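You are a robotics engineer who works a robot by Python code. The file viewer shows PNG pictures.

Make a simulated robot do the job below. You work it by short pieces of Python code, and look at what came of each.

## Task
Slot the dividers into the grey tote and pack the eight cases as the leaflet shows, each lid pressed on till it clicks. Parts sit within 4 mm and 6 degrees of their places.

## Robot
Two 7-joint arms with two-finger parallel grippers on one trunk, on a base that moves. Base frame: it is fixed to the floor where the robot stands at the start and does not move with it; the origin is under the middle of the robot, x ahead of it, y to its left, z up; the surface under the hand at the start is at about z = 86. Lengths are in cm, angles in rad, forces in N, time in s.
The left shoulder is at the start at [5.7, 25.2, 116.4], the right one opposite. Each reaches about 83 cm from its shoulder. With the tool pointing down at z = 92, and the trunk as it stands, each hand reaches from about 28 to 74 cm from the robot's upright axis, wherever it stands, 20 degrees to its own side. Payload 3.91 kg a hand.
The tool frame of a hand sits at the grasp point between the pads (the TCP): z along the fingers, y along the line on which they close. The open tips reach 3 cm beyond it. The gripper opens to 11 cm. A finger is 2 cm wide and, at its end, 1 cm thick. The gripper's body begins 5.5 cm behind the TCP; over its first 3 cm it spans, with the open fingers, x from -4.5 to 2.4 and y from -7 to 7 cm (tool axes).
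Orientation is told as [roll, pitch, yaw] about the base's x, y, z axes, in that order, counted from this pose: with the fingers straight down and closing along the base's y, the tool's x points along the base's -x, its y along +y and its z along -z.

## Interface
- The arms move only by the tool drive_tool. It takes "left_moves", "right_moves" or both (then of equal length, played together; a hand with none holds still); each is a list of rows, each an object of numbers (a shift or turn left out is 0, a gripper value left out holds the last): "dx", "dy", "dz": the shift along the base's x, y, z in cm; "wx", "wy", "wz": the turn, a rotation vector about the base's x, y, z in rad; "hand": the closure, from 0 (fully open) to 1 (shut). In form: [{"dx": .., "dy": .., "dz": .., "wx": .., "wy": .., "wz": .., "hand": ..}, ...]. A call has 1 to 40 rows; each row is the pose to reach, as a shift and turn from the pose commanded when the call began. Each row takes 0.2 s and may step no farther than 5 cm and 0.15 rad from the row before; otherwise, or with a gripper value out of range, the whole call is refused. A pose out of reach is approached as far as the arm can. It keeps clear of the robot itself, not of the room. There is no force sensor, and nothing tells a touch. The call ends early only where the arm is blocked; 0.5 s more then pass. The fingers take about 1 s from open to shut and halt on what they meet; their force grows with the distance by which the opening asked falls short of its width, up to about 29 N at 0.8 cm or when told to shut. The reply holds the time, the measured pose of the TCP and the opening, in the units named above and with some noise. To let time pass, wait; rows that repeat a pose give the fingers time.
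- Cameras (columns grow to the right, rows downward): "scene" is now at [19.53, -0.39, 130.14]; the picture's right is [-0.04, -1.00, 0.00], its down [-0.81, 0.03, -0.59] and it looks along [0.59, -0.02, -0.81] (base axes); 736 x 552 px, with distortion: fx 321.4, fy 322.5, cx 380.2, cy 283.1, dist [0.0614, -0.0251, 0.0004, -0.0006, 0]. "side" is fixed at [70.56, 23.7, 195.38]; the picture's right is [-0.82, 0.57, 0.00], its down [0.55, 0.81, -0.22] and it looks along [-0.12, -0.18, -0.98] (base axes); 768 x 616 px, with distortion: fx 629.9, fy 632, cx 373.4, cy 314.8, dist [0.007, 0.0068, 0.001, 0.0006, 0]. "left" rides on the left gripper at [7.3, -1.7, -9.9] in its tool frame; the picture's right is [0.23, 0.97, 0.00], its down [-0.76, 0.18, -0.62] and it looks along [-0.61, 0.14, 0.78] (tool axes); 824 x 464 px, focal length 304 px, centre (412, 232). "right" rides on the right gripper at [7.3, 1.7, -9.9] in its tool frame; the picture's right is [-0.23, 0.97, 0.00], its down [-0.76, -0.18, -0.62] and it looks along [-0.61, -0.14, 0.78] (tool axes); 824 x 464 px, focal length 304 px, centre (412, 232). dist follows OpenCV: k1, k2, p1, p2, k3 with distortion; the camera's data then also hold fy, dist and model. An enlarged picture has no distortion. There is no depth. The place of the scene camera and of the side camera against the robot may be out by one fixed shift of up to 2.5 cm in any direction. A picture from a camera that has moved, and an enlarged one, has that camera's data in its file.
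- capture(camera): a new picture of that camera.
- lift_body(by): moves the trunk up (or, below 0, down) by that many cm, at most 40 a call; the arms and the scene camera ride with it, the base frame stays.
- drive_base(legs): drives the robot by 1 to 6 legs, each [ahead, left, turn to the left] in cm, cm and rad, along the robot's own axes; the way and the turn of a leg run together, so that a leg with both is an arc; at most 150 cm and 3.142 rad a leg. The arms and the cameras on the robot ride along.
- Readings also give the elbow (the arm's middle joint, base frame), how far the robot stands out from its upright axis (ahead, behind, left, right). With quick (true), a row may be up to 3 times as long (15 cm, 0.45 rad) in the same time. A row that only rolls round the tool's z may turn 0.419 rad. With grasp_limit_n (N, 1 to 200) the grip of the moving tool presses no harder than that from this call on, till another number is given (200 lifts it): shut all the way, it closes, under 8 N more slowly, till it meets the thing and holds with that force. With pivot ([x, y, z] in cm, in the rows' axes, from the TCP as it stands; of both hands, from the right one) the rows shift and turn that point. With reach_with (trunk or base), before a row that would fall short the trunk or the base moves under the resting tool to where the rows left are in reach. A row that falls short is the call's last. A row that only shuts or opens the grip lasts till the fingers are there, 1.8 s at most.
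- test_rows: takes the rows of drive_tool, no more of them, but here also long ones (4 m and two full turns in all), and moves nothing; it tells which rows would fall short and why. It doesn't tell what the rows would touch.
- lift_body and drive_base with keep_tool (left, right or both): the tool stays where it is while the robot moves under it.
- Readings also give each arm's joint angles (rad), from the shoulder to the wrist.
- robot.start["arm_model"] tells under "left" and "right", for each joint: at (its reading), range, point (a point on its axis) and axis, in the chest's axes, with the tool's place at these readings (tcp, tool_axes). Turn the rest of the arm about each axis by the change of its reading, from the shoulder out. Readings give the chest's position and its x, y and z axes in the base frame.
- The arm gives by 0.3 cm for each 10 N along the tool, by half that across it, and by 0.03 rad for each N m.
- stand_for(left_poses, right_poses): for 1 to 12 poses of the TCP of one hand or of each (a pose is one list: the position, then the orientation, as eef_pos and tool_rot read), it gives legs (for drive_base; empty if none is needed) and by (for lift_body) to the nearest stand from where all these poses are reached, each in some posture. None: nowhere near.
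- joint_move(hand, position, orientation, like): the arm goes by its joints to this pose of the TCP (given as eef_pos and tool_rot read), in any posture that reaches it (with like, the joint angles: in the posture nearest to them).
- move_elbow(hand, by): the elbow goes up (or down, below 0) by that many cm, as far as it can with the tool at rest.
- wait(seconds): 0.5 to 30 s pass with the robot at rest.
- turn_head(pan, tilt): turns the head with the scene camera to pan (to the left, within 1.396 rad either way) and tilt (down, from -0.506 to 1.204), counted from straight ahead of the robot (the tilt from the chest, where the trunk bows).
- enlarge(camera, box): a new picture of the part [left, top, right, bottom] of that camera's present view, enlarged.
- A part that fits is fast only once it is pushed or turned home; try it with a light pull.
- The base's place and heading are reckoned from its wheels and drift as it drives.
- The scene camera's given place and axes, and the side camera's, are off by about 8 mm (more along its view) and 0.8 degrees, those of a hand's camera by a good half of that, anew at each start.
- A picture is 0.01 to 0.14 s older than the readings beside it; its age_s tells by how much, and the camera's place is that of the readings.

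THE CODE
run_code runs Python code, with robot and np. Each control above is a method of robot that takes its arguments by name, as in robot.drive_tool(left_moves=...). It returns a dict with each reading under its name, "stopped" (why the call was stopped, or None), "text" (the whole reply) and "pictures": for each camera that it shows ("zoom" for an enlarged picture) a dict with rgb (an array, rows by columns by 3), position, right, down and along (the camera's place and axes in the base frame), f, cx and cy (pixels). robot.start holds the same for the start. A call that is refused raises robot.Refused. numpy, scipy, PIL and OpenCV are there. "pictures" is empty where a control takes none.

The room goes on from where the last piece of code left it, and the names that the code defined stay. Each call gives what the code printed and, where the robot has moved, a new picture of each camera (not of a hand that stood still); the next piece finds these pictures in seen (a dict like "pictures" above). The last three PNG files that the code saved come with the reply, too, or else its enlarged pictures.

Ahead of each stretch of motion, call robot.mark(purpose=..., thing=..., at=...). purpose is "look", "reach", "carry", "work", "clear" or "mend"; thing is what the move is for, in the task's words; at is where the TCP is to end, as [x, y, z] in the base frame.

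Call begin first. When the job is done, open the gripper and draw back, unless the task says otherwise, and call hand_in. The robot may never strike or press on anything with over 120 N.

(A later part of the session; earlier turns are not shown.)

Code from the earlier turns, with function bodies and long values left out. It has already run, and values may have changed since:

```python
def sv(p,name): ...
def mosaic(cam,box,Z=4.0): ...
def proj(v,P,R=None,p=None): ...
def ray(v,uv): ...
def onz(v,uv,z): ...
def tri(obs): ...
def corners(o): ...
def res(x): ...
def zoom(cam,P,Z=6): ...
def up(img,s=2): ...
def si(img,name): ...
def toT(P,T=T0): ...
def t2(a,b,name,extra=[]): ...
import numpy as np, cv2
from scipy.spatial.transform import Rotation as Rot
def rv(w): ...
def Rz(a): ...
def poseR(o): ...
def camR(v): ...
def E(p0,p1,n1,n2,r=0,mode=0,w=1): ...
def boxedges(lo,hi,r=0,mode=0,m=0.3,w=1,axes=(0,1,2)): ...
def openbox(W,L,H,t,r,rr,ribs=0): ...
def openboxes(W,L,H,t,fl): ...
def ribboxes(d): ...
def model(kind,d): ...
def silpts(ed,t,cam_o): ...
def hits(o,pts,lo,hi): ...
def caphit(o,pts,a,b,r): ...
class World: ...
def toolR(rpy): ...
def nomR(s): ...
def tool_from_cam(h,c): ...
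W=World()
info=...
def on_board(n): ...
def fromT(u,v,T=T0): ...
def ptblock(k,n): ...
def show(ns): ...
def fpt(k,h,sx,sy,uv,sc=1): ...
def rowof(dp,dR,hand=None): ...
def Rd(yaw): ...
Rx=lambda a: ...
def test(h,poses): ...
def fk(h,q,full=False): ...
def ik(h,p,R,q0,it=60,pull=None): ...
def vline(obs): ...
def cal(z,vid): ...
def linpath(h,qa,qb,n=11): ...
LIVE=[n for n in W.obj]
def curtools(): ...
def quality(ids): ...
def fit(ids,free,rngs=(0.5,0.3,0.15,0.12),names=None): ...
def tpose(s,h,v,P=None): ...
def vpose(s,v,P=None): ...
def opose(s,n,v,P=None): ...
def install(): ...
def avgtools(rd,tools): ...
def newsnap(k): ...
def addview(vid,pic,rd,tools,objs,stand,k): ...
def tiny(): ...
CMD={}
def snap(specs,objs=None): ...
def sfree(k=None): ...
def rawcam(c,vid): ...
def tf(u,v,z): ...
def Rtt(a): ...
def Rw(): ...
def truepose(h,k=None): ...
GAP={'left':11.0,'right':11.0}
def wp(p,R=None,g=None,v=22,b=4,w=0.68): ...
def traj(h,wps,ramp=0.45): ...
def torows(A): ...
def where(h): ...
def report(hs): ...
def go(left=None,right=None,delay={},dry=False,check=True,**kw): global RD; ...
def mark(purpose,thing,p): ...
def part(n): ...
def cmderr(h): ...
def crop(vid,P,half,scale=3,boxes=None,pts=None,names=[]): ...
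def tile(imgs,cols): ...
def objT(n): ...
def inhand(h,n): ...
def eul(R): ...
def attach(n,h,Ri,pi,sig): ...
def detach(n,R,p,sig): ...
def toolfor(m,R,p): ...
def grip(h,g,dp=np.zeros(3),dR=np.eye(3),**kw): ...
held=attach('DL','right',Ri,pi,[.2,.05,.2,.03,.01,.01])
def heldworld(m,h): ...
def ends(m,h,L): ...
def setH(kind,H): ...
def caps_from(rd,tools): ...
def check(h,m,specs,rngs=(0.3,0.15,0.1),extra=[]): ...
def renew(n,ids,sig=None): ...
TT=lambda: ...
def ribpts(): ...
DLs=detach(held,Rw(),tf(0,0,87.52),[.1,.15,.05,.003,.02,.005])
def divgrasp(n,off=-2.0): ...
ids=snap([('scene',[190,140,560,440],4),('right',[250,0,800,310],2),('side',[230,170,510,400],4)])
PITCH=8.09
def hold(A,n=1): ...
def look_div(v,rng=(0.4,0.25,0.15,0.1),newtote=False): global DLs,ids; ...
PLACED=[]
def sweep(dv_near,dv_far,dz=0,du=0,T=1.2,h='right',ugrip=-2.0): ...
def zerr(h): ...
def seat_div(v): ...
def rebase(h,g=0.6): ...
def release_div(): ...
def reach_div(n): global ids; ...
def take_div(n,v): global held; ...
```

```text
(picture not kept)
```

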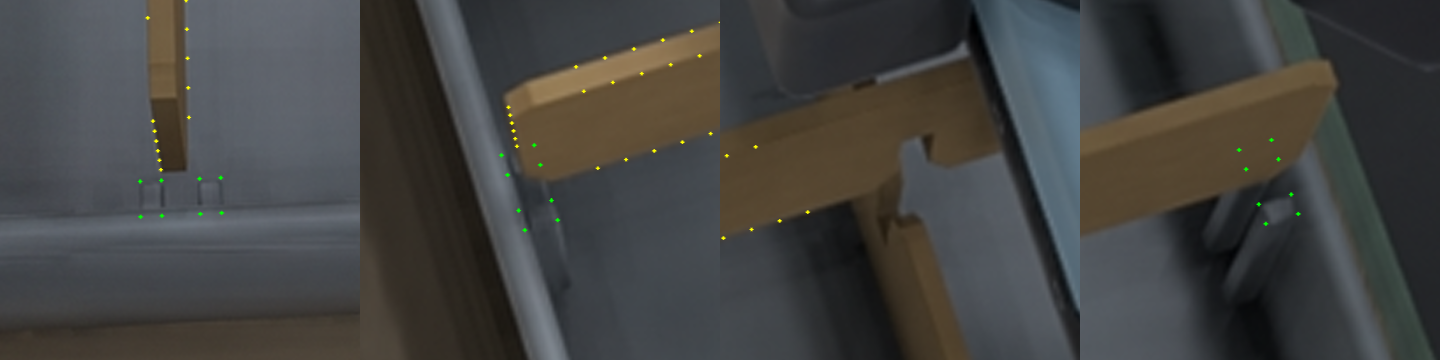

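```python
def enter_div(v,g=0.7):
    rebase('right',g)
    Rt,pt=toolfor(held,Rw()@Rz(-np.pi/2),tf(-0.01,v+0.005,90.7))
    go(right=hold(traj('right',[wp(pt+[0,0,1.0],Rt,v=1,b=0.05),wp(pt,v=1.5)]),1))
    look_div(v,rng=(0.4,0.2,0.1),newtote=True)
    return ends(held,'right',23.09)[[0,2],2].max()<90.95
if enter_div(0.0): seat_div(0.0); look_div(0.0,rng=(0.4,0.2,0.1),newtote=True)
```

```text
right at [-2.01  -0.013 95.81 ] err [-0.006 -0.015  0.257] mrad [ -1.1 -14.6  -2.2] gap 0.19 q [1.857, 0.269, -1.496, 1.963, 1.461, -1.656, 1.691] elb [ -1. -31. 112.]
t 55.6 stopped None chest [14.84, 13.37, 117.28]
{'scene21': (0.15, 0.01, 732), 'right21': (0.19, 0.01, 450), 'side21': (0.22, 0.01, 609)}
right true-cmd [ 0.027 -0.022  0.191] [ -0.1 -13.   -3.6]
tote moved [ 0.001 -0.     0.   ] 0.024388215749515663 long v [ 0.029  0.064 87.543]
[[-11.374   0.036  90.822]
 [-11.407   0.036  94.613]
 [ 11.715  -0.093  91.027]
 [ 11.681  -0.093  94.818]] [-2.114 -0.01   4.835 -3.14   0.002 -1.57 ]
at 56 s; pictures: scene, right, side, none.png, a.png
```

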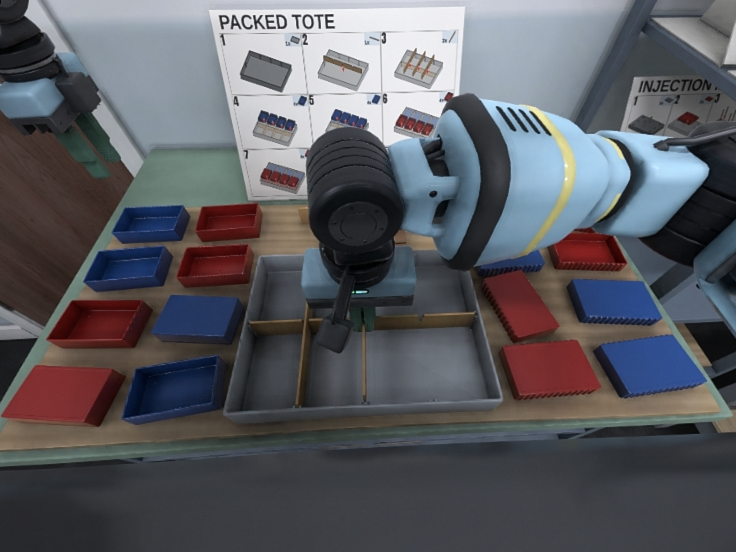

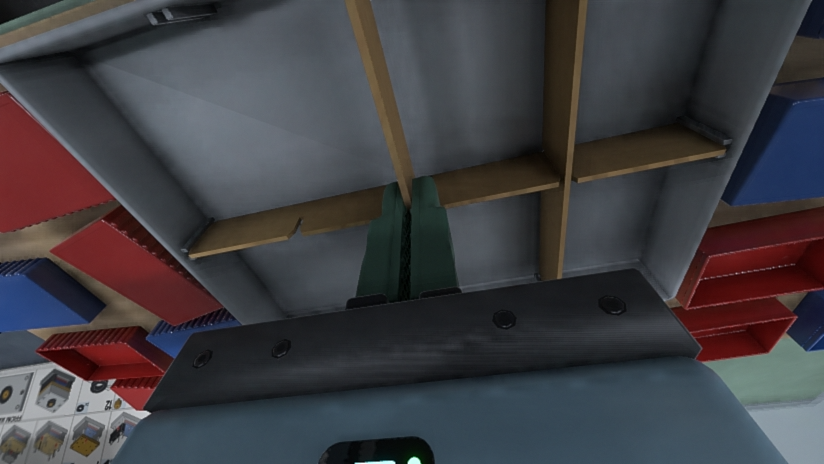

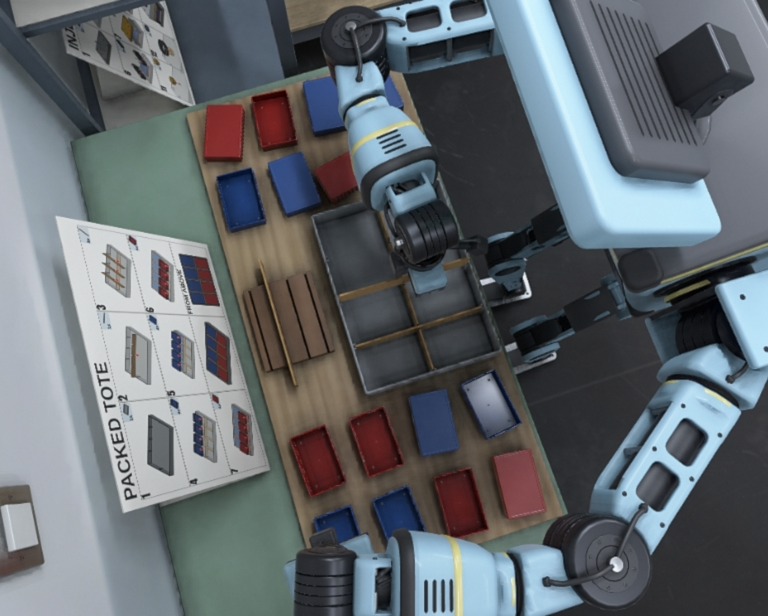

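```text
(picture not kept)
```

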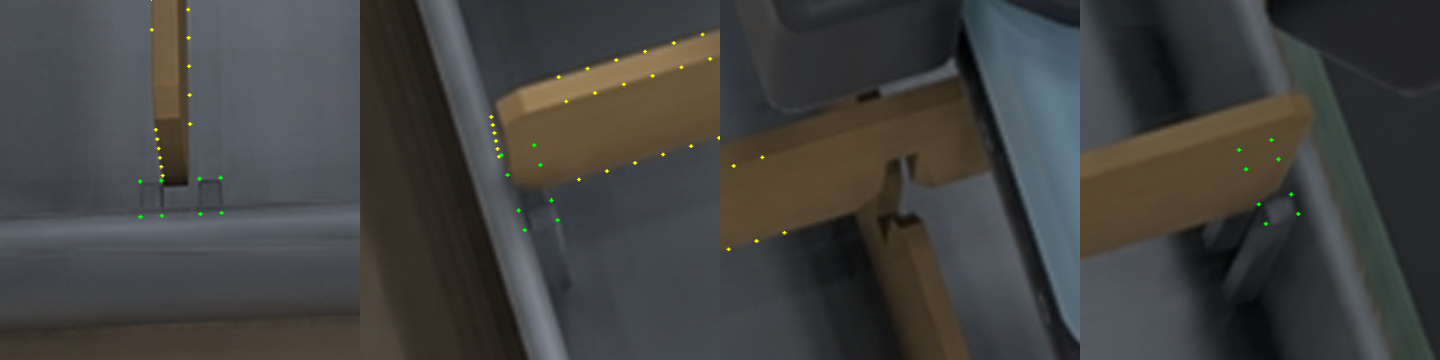

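```python
W.P['o_'+held][0]=-2.02; W.pr['o_'+held][0][0]=-2.02; W.pr['o_'+held][1][0]=0.02
sweep(-0.02,0.36,dz=-0.08,du=-0.03,T=1.6)
look_div(0.0,rng=(0.3,0.15,0.1),newtote=True)
if ends(held,'right',23.09)[[0,2],2].max()<90.95: seat_div(0.0); look_div(0.0,rng=(0.4,0.2,0.1),newtote=True)
```

```text
right at [-1.953  0.109 95.69 ] err [ 0.082 -0.031  0.217] mrad [-7.  -8.7 -9.7] gap 0.19 q [1.857, 0.262, -1.497, 1.953, 1.464, -1.66, 1.679] elb [ -1. -30. 112.]
t 57.3 stopped None chest [14.86, 13.34, 117.28]
{'scene22': (0.15, 0.01, 730), 'right22': (0.19, 0.02, 446), 'side22': (0.22, 0.01, 614)}
right true-cmd [ 0.123 -0.059  0.18 ] [ -5.2  -8.1 -10.9]
tote moved [0.004 0.007 0.   ] -0.06979486085345599 long v [ 0.027  0.079 87.547]
[[-11.415   0.065  90.801]
 [-11.423   0.089  94.592]
 [ 11.675   0.024  90.851]
 [ 11.667   0.048  94.641]] [-2.034 -0.024  4.832 -3.142  0.003 -1.564]
right at [-2.148 -0.028 93.65 ] err [-0.139 -0.054 -0.031] mrad [0.6 7.3 3.5] gap 0.19 q [1.819, 0.272, -1.522, 1.955, 1.424, -1.628, 1.667] elb [ -1. -30. 111.]
t 58.7 stopped None chest [14.89, 13.35, 117.28]
right at [-2.119 -0.019 92.26 ] err [-0.11  -0.046  0.179] mrad [1.6 8.3 4.5] gap 0.19 q [1.796, 0.272, -1.538, 1.944, 1.4, -1.614, 1.656] elb [ -2. -31. 110.]
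t 59.8 stopped None chest [14.83, 13.36, 117.3]
{'scene23': (0.13, 0.02, 674), 'right23': (0.21, 0.01, 374), 'side23': (0.2, 0.02, 611)}
right true-cmd [-0.076 -0.015  0.218] [2.1 9.2 3.8]
tote moved [0.025 0.041 0.   ] 0.7288438089708693 long v [-0.037  0.    87.544]
[[-11.681  -0.073  87.502]
 [-11.685  -0.079  91.293]
 [ 11.409   0.097  87.53 ]
 [ 11.404   0.091  91.32 ]] [-2.016 -0.005  4.766 -3.132  0.004 -1.569]
at 60 s; pictures: scene, right, side, none.png, a.png
```

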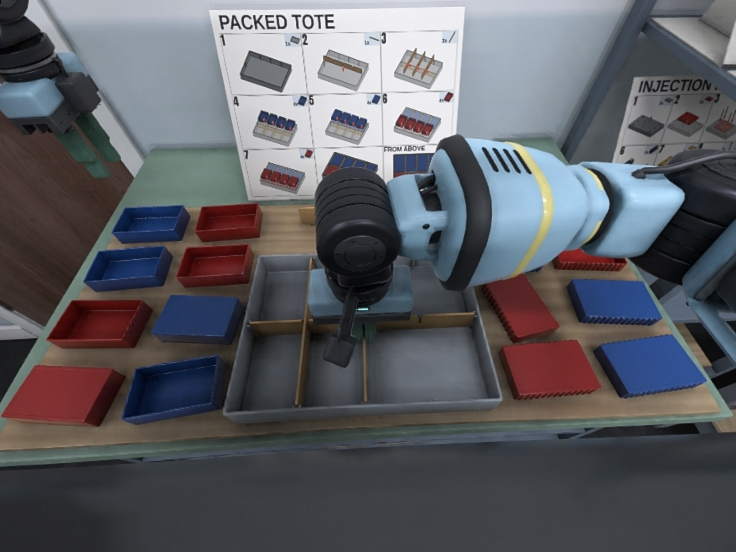

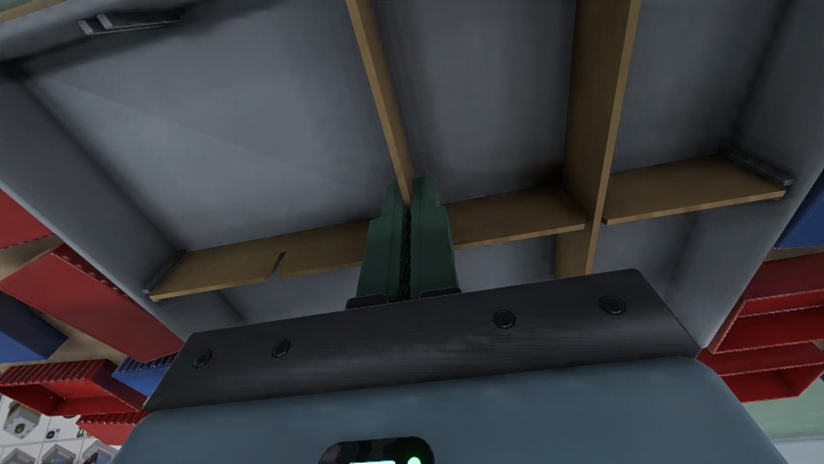

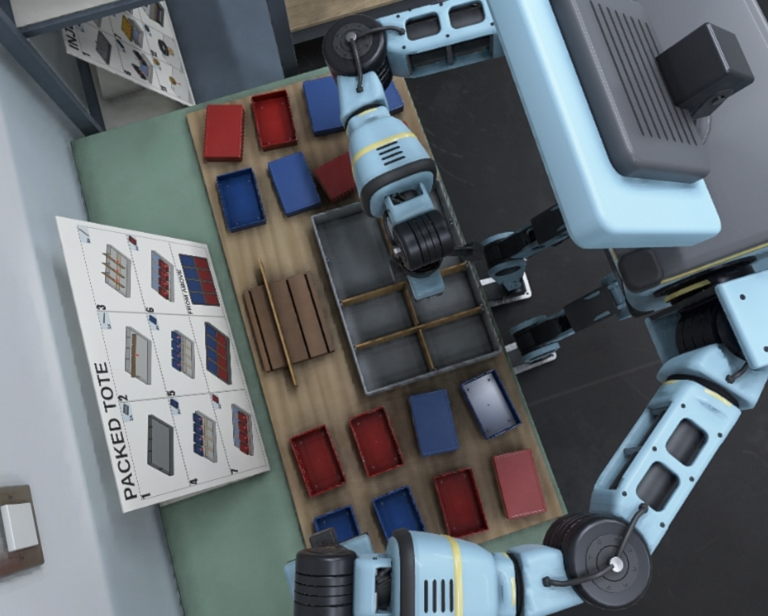

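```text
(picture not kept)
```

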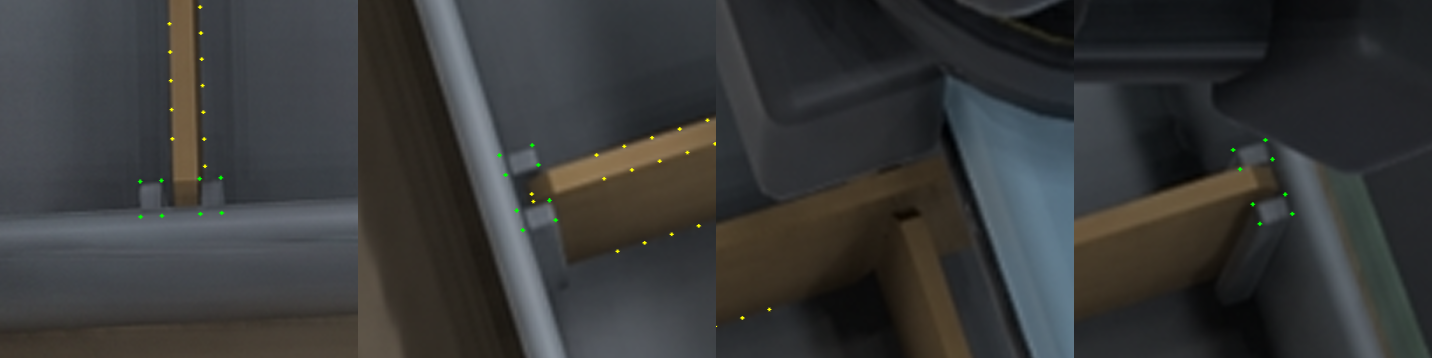

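```python
rebase('right',0.3); CMD['right']=(CMD['right'][0],CMD['right'][1]-[0,0,0.06])
release_div()
if reach_div('D3'):
    take_div('D3',-PITCH); W.pr['o_'+held][1][0]=0.04; look_div(-PITCH,newtote=True)
```

```text
right at [-2.005  0.003 92.03 ] err [ 0.051  0.021 -0.057] mrad [-0.9 -0.4  4.3] gap 2.03 q [1.791, 0.272, -1.546, 1.948, 1.384, -1.609, 1.662] elb [ -2. -31. 110.]
t 60.5 stopped None chest [14.87, 13.35, 117.27]
right at [22.589 -2.313 92.55 ] err [-0.041 -0.113  0.001] mrad [1. 1. 6.] gap 2.03 q [1.876, 0.0, -1.503, 0.787, 1.445, -1.539, -0.792] elb [ -1. -22. 113.]
t 64.3 stopped None chest [14.85, 13.26, 117.27]
{'scene24': (0.15, 0.01, 1431), 'right24': (0.38, 0.09, 264)}
right true-cmd [-0.013 -0.022 -0.151] [0.3 1.3 4. ]
[ 3.141  0.01  -1.567] [-0.022 -0.024  1.872]
right at [22.649 -2.306 92.43 ] err [ 0.001 -0.094 -0.043] mrad [0.8 0.4 4. ] gap 0.24 q [1.876, -0.003, -1.503, 0.778, 1.443, -1.539, -0.796] elb [ -1. -21. 113.]
t 65.3 stopped None chest [14.84, 13.25, 117.27]
right at [-2.198 -8.062 96.66 ] err [-0.116  0.028  0.038] mrad [ 3.  -0.7  4.3] gap 0.24 q [1.885, 0.522, -1.487, 2.138, 1.51, -1.642, 1.607] elb [ -4. -38. 114.]
t 69.5 stopped None chest [14.85, 13.25, 117.26]
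{'scene25': (0.21, 0.01, 979), 'right25': (0.22, 0.01, 607), 'side25': (0.2, 0.01, 887)}
right true-cmd [-0.074 -0.004 -0.062] [3.6 0.3 3.8]
tote moved [-0.003  0.003  0.   ] 0.09427865521577372 long v [-0.038  0.179 87.546]
[[-11.627  -0.024  91.881]
 [-11.603  -0.02   95.672]
 [ 11.462   0.03   91.733]
 [ 11.487   0.035  95.524]] [-2.071 -0.014  4.752  3.135  0.005 -1.569]
at 70 s; pictures: scene, right, side, none.png, a.png
```

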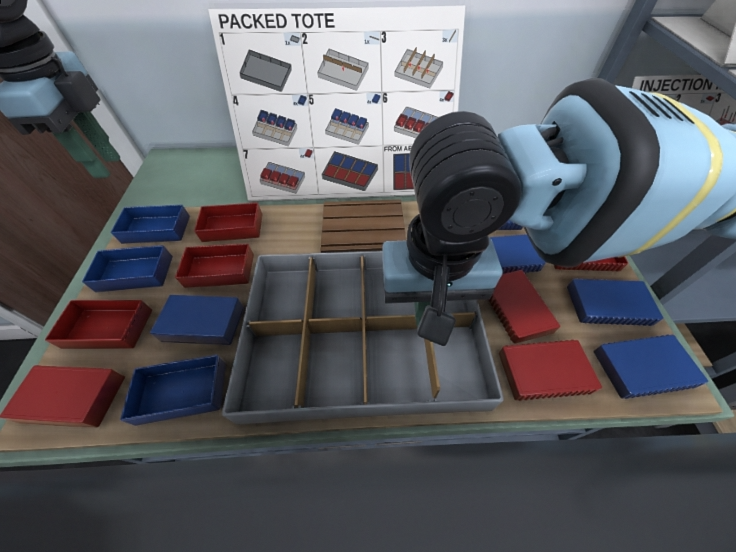

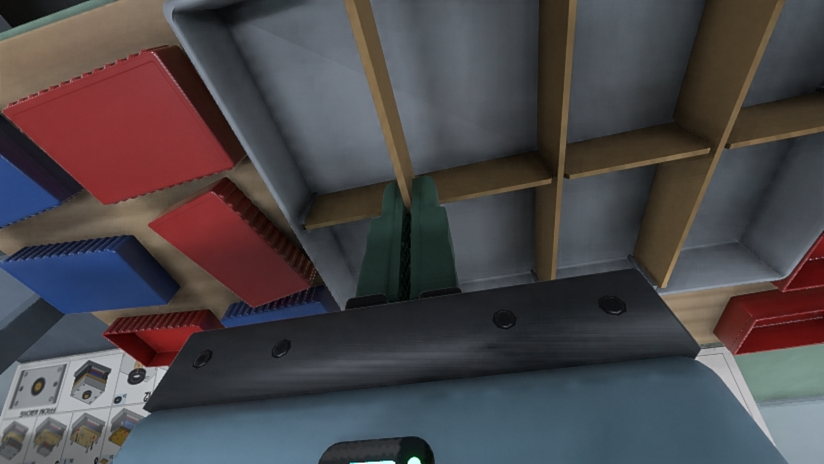

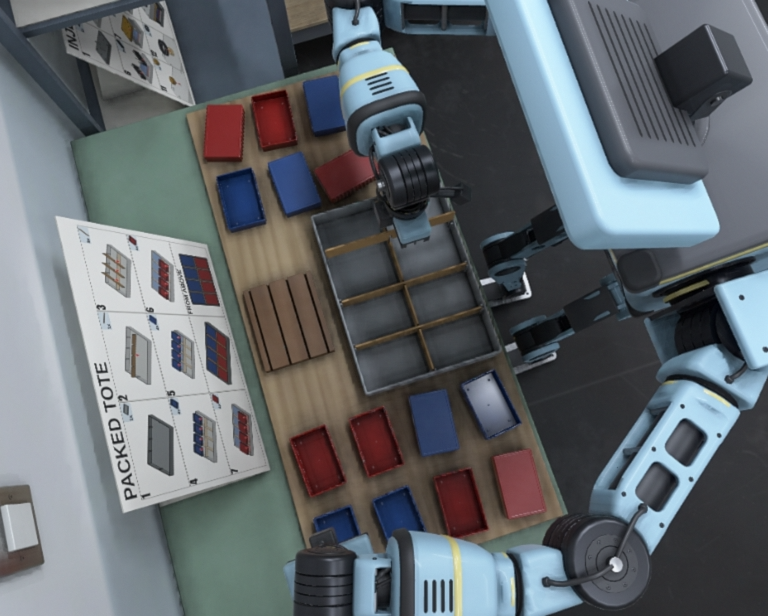

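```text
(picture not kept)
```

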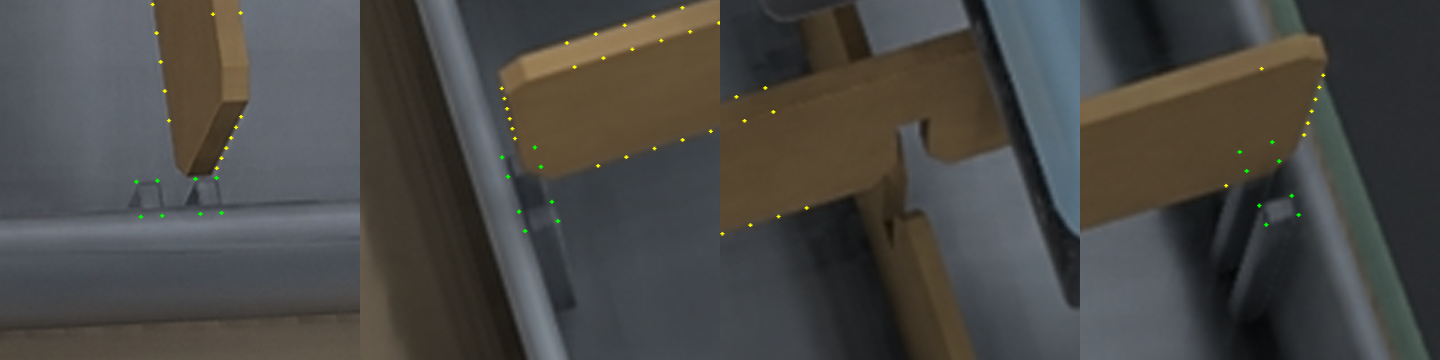

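```python
o=W.P['o_'+DLs]; o[:2]=tf(-0.03,0.05,0)[:2]
pc=CMD['right'][1]
go(right=hold(traj('right',[wp(pc+Rw()@[0.03,0.0,-1.15],v=1.5)]),1))
look_div(-PITCH,rng=(0.4,0.2,0.1))
if ends(held,'right',23.09)[[0,2],2].max()<90.95: seat_div(-PITCH); look_div(-PITCH,rng=(0.4,0.2,0.1),newtote=True)
```

```text
right at [-2.093 -8.129 95.47 ] err [-0.044 -0.036 -0.002] mrad [ 3.  -0.7  4.3] gap 0.24 q [1.866, 0.522, -1.503, 2.133, 1.48, -1.63, 1.6] elb [ -4. -39. 113.]
t 70.6 stopped None chest [14.85, 13.25, 117.26]
{'scene26': (0.2, 0.01, 971), 'right26': (0.21, 0.02, 518), 'side26': (0.19, 0.01, 881)}
right true-cmd [ 0.002  0.014 -0.063] [ 3.7 -0.1  4.2]
[[-11.533  -0.002  90.764]
 [-11.503   0.002  94.554]
 [ 11.556   0.048  90.58 ]
 [ 11.586   0.052  94.371]] [-2.057 -0.014  4.738  3.133  0.005 -1.569]
right at [-2.106 -8.226 93.59 ] err [ 0.02  -0.143  0.02 ] mrad [-3.8 -2.7  4.2] gap 0.24 q [1.833, 0.524, -1.531, 2.135, 1.424, -1.609, 1.602] elb [ -4. -39. 112.]
t 72.2 stopped None chest [14.85, 13.25, 117.26]
right at [-2.198 -8.233 92.29 ] err [-0.072 -0.15   0.32 ] mrad [-5.8  4.3  0.2] gap 0.24 q [1.82, 0.52, -1.562, 2.122, 1.403, -1.583, 1.599] elb [ -4. -39. 112.]
t 73.3 stopped None chest [14.74, 13.3, 117.23]
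{'scene27': (0.24, 0.01, 920), 'right27': (0.22, 0.03, 358), 'side27': (0.19, 0.01, 882)}
right true-cmd [-0.05   0.018  0.27 ] [-4.9  4.8  1.6]
tote moved [0. 0. 0.] -0.046538365803650006 long v [-0.038  0.352 87.55 ]
[[-11.677  -0.031  87.436]
 [-11.686  -0.016  91.227]
 [ 11.413   0.073  87.49 ]
 [ 11.404   0.088  91.281]] [-2.027 -0.01   4.784  3.14   0.004 -1.572]
at 73 s; pictures: scene, right, side, none.png, a.png
```

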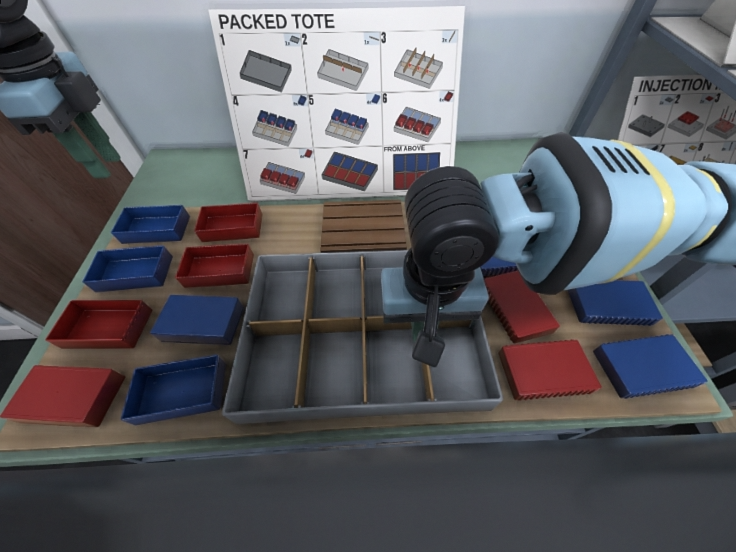

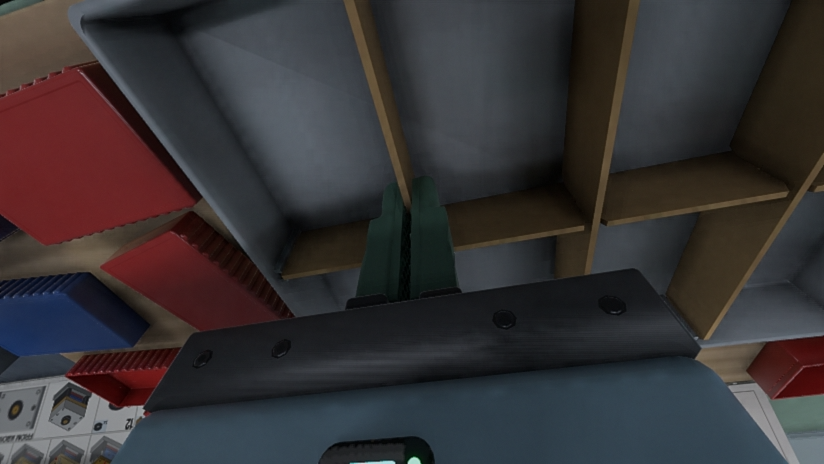

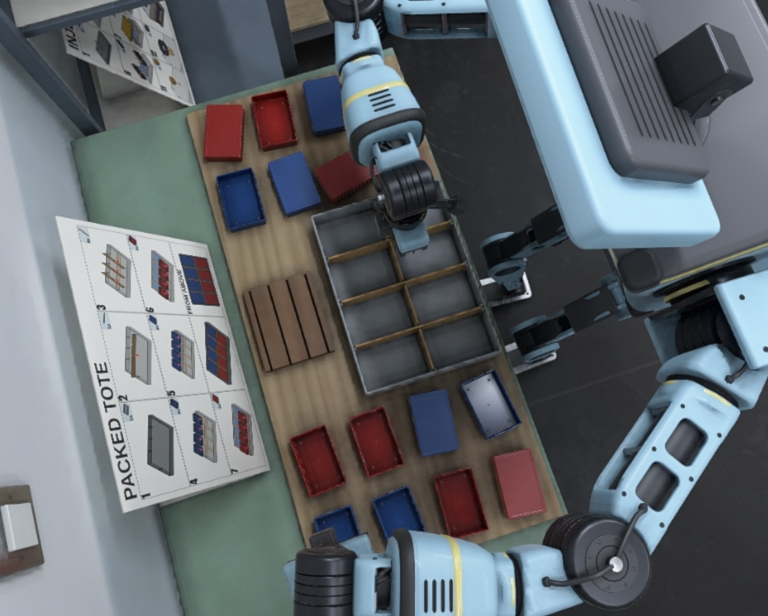

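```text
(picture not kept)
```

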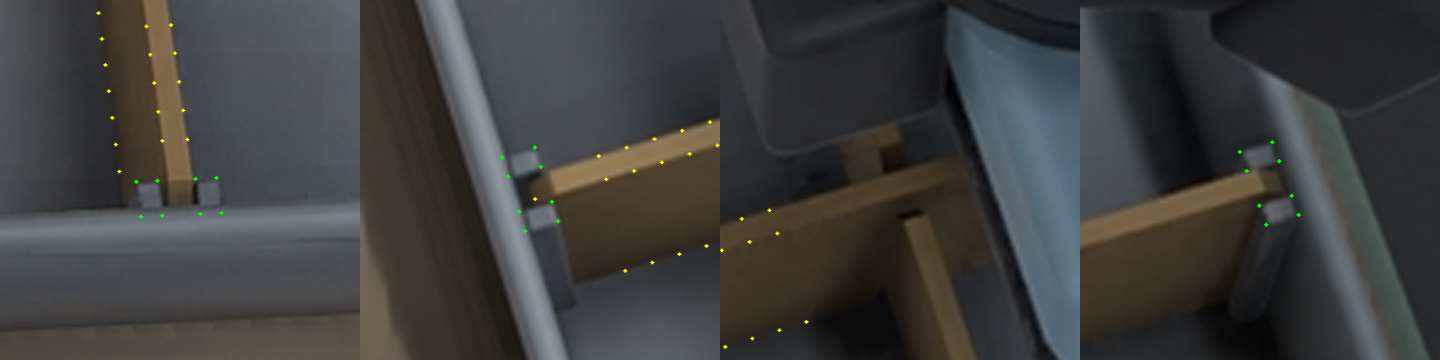

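```python
W.P['o_'+DLs][:2]=tf(-0.035,0.05,0)[:2]
release_div()
rebase('left',0.5)
def basegrasp(n,h='left',depth=2.0,flip=False):
    p,a=part(n); a=a+(-np.pi/2 if (h=='left')!=flip else np.pi/2); return Rd(a),p+[0,0,3-depth]
Rg,pg=basegrasp('Lo3'); pc=CMD['right'][1]
mark('reach','blue base',pg)
go(left=[wp(pg+[0,0,3],Rg,3.0,b=1),wp(pg,v=6)],right=[wp(pc+[0,0,6],v=12,b=3),wp(tf(1,-26,102),Rtt(0),3.0)])
ids=snap([('left',[100,0,700,310],2),('scene',[60,100,330,330],3)]); fit(ids,sfree(),rngs=(0.4,0.2,0.1)); cmderr('left')
Ri,pi=inhand('left','Lo3'); print(eul(Ri),pi)
if abs(pi[1])<0.25: grip('left',4.5)
```

```text
right at [-2.287 -8.144 91.86 ] err [-0.161 -0.061 -0.11 ] mrad [-6.8 -2.7  1.2] gap 2.03 q [1.817, 0.52, -1.569, 2.128, 1.386, -1.58, 1.604] elb [ -4. -39. 111.]
t 74.0 stopped None chest [14.78, 13.33, 117.21]
left at [22.581 37.782 91.01 ] err [-0.068  0.208  0.04 ] mrad [-1.   1.   1.1] gap 2.99 q [1.902, 0.705, -1.62, 1.035, 1.567, -1.447, -1.204] elb [ -7.  45. 114.]
right at [  0.972 -25.846 101.79 ] err [-0.028  0.154 -0.21 ] mrad [-4.   1.   0.2] gap 2.9 q [1.941, 1.035, -1.367, 2.162, 1.641, -1.724, 1.134] elb [-14. -52. 116.]
t 76.4 stopped None chest [14.82, 13.28, 117.28]
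{'left28': (0.6, 0.21, 165), 'scene28': (0.11, 0.0, 720)}
left true-cmd [-0.007  0.113  0.087] [0.1 1.4 0.7]
[3.141 0.001 1.572] [-0.114  0.008  3.934]
left at [22.586 37.763 91.03 ] err [-0.063  0.189  0.06 ] mrad [1.  1.  1.1] gap 4.51 q [1.902, 0.705, -1.62, 1.035, 1.567, -1.447, -1.204] elb [ -7.  45. 114.]
t 77.0 stopped None chest [14.81, 13.27, 117.28]
at 77 s; pictures: scene, right, left, side, none.png
```

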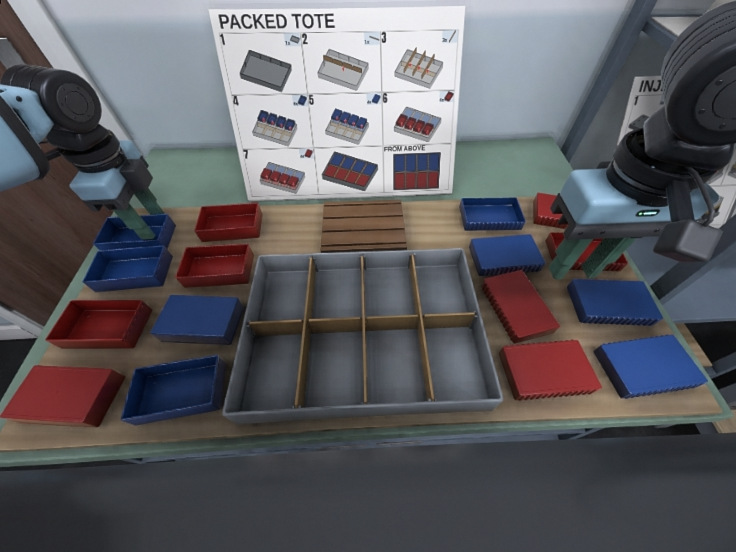

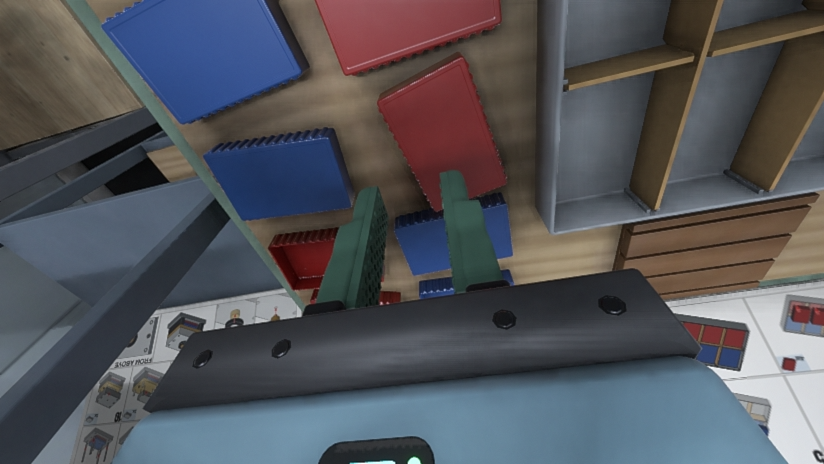

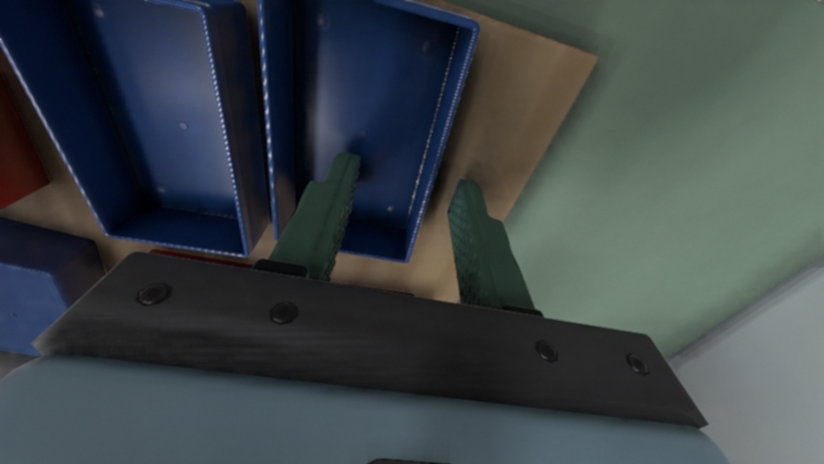

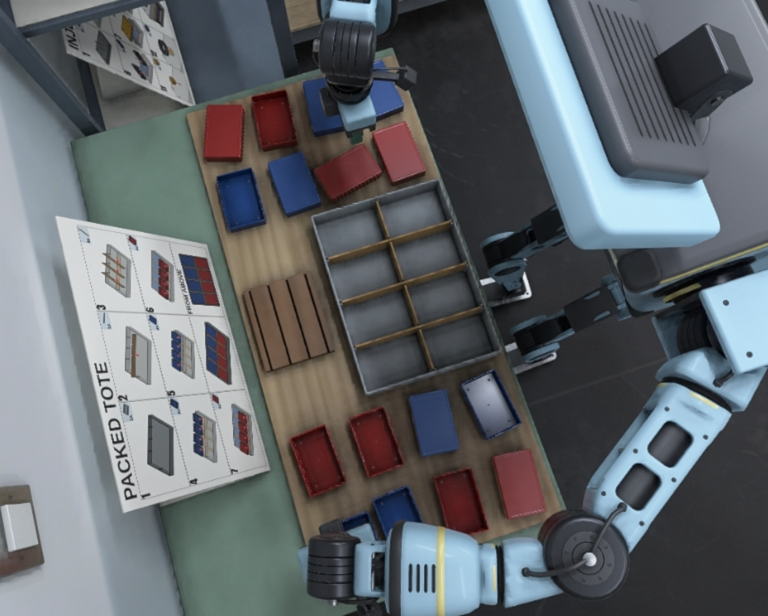

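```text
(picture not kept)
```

```python
si(W.draw('left28',scale=1.0),'a.png')
z=robot.enlarge(camera='scene',box=[70,150,230,300])['pictures']['zoom']
im=W.draw('scene28',scale=1.0); print(im.shape); si(im,'b.png'); sv(z,'c.png')
```

```text
(687, 812, 3)
at 77 s; pictures: a.png, b.png, c.png
```

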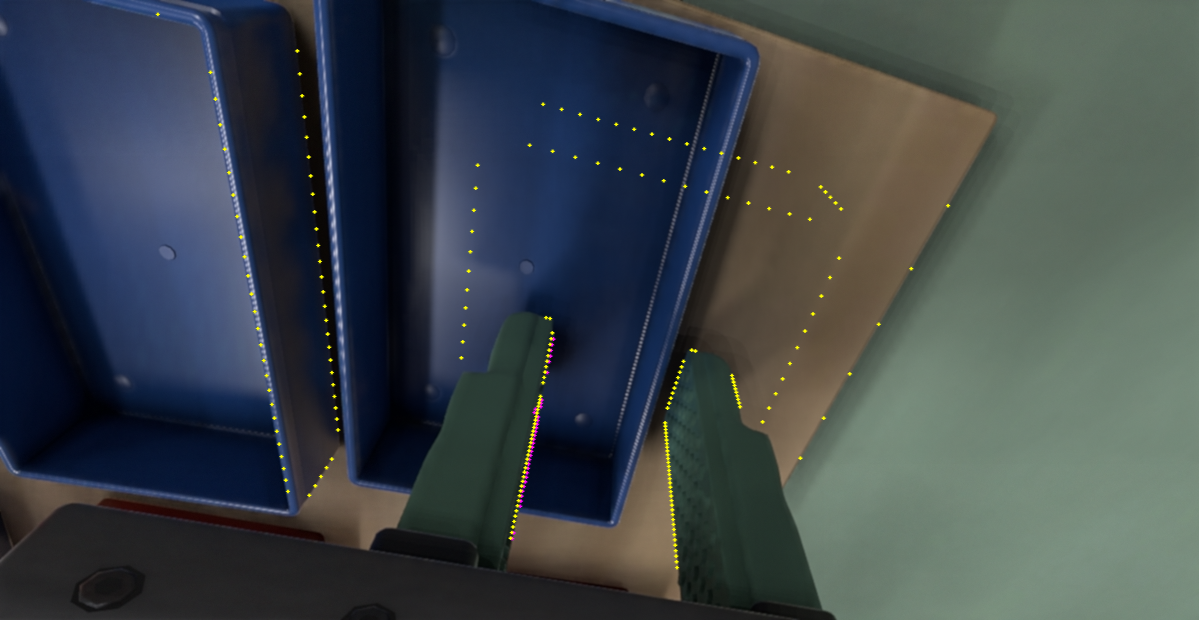

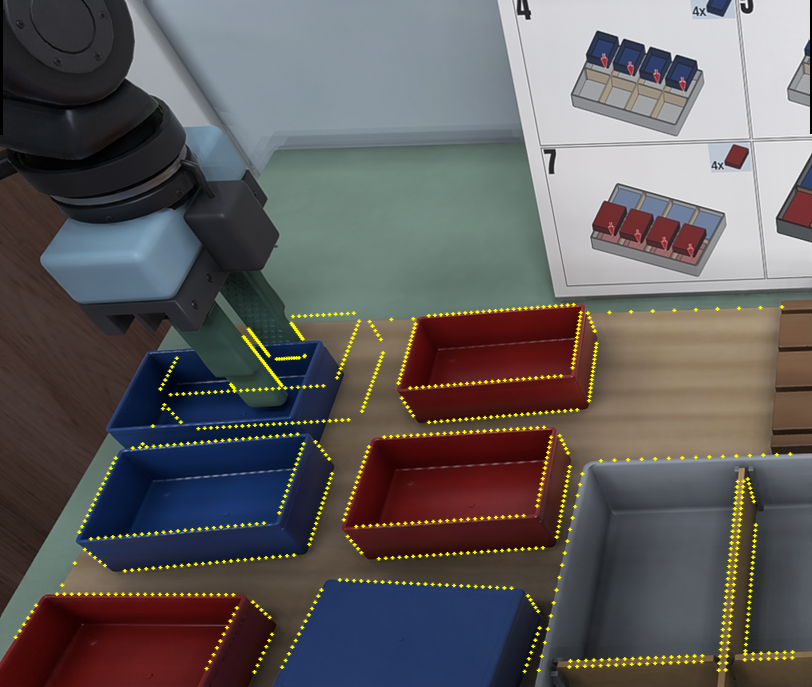

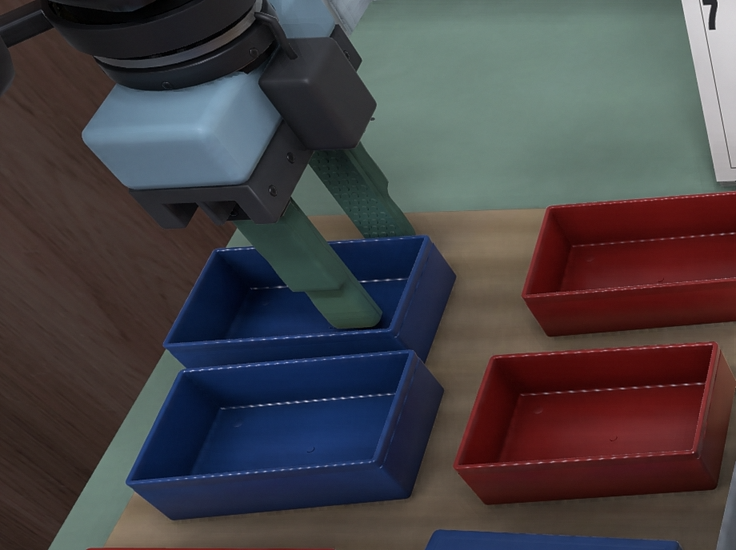

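```python
ids=snap([('left',[100,0,700,310],2),('scene',[60,100,330,330],4),('side',[280,470,470,616],4)])
for q in [q for q in W.meas if q[0] in('left28','scene28')]: W.meas.pop(q)
old=W.P['o_Lo3'].copy()
NM={n:n for n in info}
NM['Lo3']=renew('Lo3',ids,[3,3,0,0,0,.3]); m=NM['Lo3']
fit(ids,sfree(),rngs=(0.3,0.15),names=[n for n in LIVE if n!=m])
c=onz(cal(W.views['left28'],'left28'),np.array([527.,267.]),87.35); W.P['o_'+m][:2]=c[:2]; print(toT(c,TT()))
fit(ids,sfree()+['o_'+m,'o_Lo2'],rngs=(0.8,0.5,0.3,0.15,0.1))
print(Rw().T@(W.P['o_'+m][:3]-old[:3]),W.P['o_'+m][5]-old[5]); Ri,pi=inhand('left',m); print(eul(Ri),pi); cmderr('left')
si(W.draw(ids[0],scale=0.8),'a.png')
sav=CMD['left'],GAP['left']; CMD['left']=(Rg,pg+[0,0,12]); GAP['left']=3.0
print(traj('left',[wp(pg+[0,0,3],Rg,3.0,b=1),wp(pg,v=6)])); CMD['left'],GAP['left']=sav
```

```text
{'left29': (0.47, 0.15, 155), 'scene29': (0.11, 0.0, 718), 'side29': (0.29, 0.22, 156)}
[20.206 39.324 87.35 ]
{'left29': (0.39, 0.1, 227), 'scene29': (0.12, 0.0, 821), 'side29': (0.31, 0.22, 156)}
[-2.447  1.81   0.   ] 0.014055949600879025
[3.14  0.002 1.558] [ 1.78  -2.376  3.914]
left true-cmd [0.002 0.117 0.06 ] [1.2 1.9 0.9]
[[  0.      0.     -0.974   0.      0.      0.      3.   ]
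 [  0.      0.     -3.894   0.      0.      0.      3.   ]
 [  0.      0.     -7.814   0.      0.      0.      3.   ]
 [  0.      0.     -9.974   0.      0.      0.      3.   ]
 [  0.      0.    -11.171   0.      0.      0.      3.   ]
 [  0.      0.    -12.      0.      0.      0.      3.   ]]
at 77 s; pictures: none.png, a.png
```

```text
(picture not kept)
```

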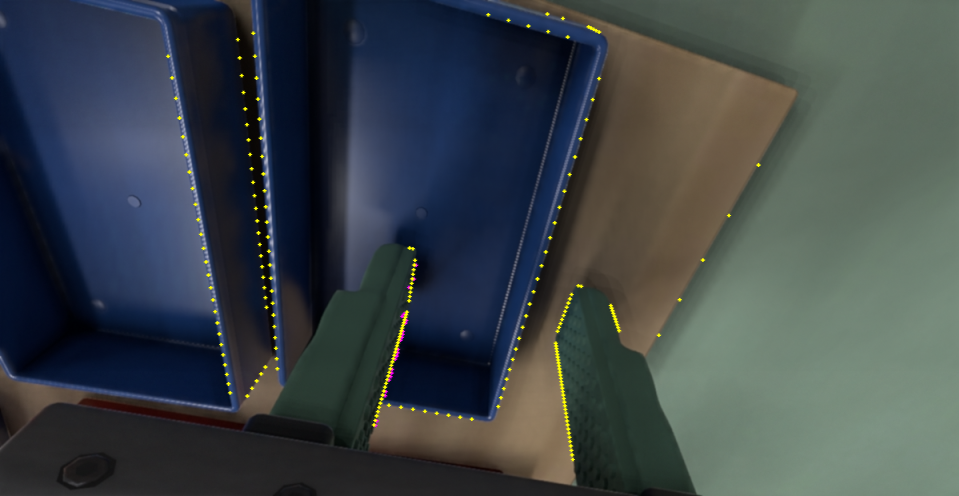

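```python
rebase('left',0.7)
Rg,pg=basegrasp(NM['Lo3']); pc=CMD['left'][1]
mark('mend','blue base',pg)
go(left=[wp(pc+[0,0,3.4],g=4.5,v=6,b=0.7),wp(pg+[0,0,3.4],Rg,1.4,v=6,b=0.7),wp(pg,v=4)])
ids=snap([('left',[100,0,700,310],2),('scene',[60,100,330,330],3)]); NM['Lo3']=renew(NM['Lo3'],ids); fit(ids,sfree()+['o_'+NM['Lo3']],rngs=(0.4,0.2,0.1)); cmderr('left')
Ri,pi=inhand('left',NM['Lo3']); print(eul(Ri),pi)
si(W.draw(ids[0],scale=0.6),'a.png')
```

```text
left at [20.128 39.237 90.98 ] err [-0.074 -0.148  0.01 ] mrad [ 2.  -0.9 -5. ] gap 1.49 q [1.908, 0.808, -1.642, 1.178, 1.567, -1.429, -1.154] elb [ -9.  47. 114.]
t 79.5 stopped None chest [14.86, 13.32, 117.27]
{'left30': (0.27, 0.13, 279), 'scene30': (0.12, 0.0, 798)}
left true-cmd [ 0.022 -0.179 -0.023] [ 2.4 -0.4 -5.1]
[ 3.139 -0.001  1.566] [ 0.185 -0.017  3.825]
at 79 s; pictures: scene, left, side, none.png, a.png
```

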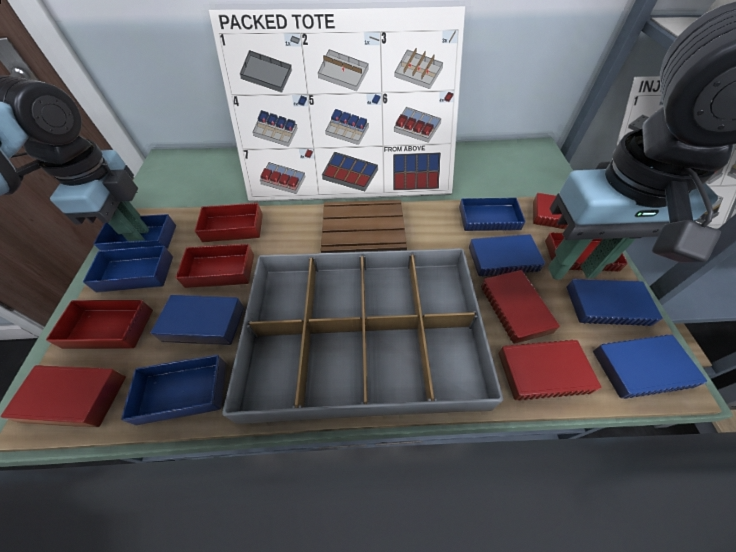

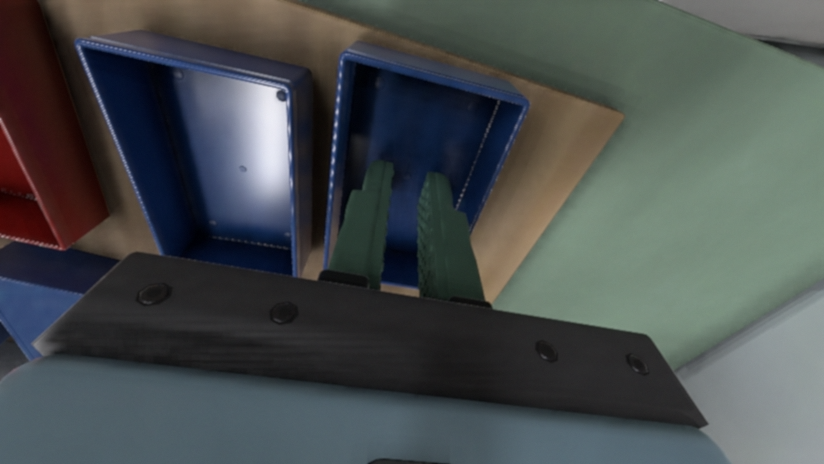

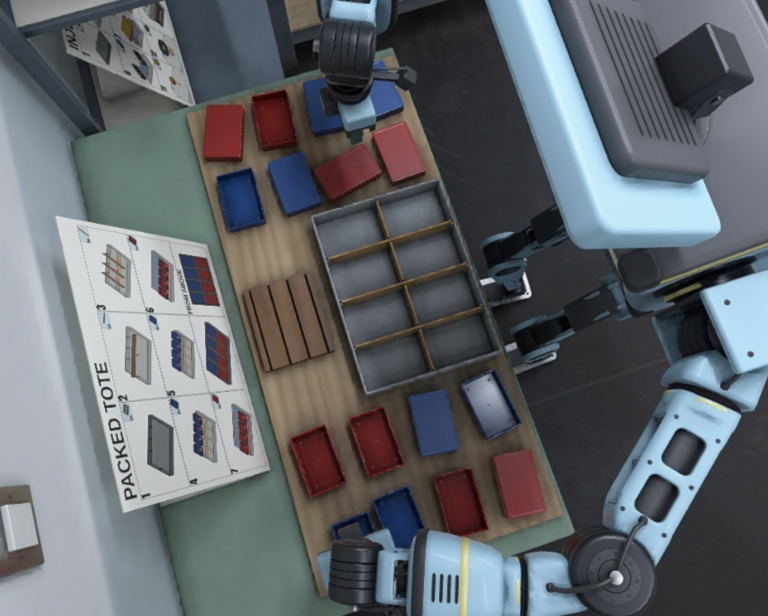

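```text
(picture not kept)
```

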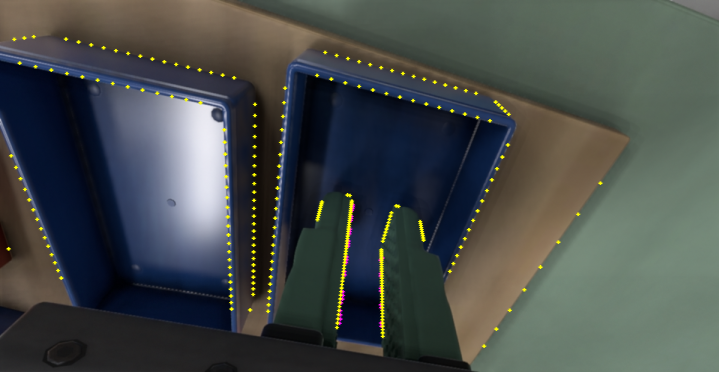

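```python
grip('left',4.5)
ids=snap([('left',[200,0,600,310],2)]); NM['Lo3']=renew(NM['Lo3'],ids,[.3,.3,.3,.05,.05,.05]); fit(ids,sfree()+['o_'+NM['Lo3']],rngs=(0.3,0.15,0.1)); cmderr('left')
Ri,pi=inhand('left',NM['Lo3']); print(eul(Ri),pi)
si(W.draw(ids[0],scale=1),'a.png')
```

```text
left at [20.2   39.311 90.92 ] err [-0.002 -0.074 -0.05 ] mrad [ 1.1 -1.9  4. ] gap 4.04 q [1.908, 0.808, -1.641, 1.178, 1.567, -1.429, -1.147] elb [ -9.  48. 114.]
t 84.6 stopped None chest [14.85, 13.32, 117.27]
{'left31': (0.28, 0.17, 199)}
left true-cmd [ 0.017 -0.067  0.028] [ 1.9 -0.8  4.1]
[-3.138 -0.004  1.575] [ 0.093 -0.027  3.841]
at 85 s; pictures: scene, left, side, none.png, a.png
```

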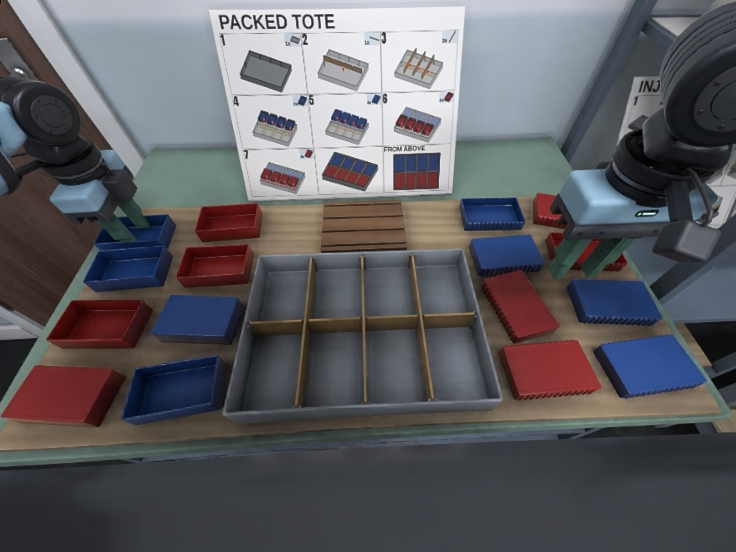

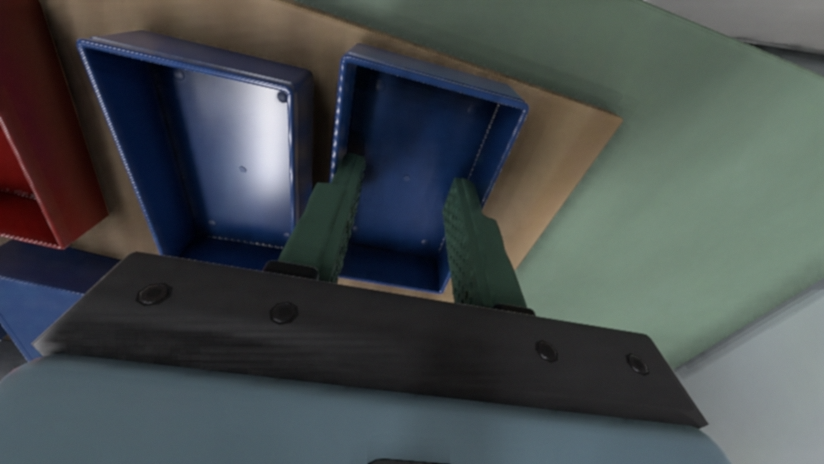

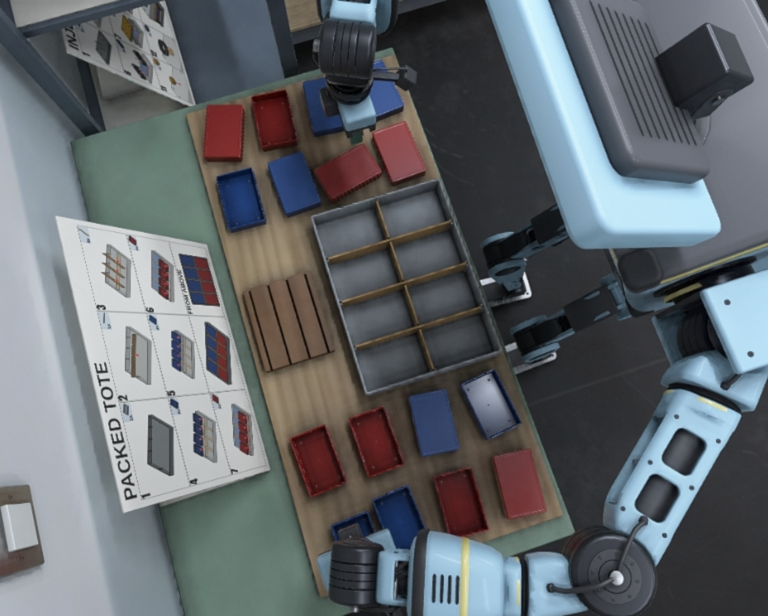

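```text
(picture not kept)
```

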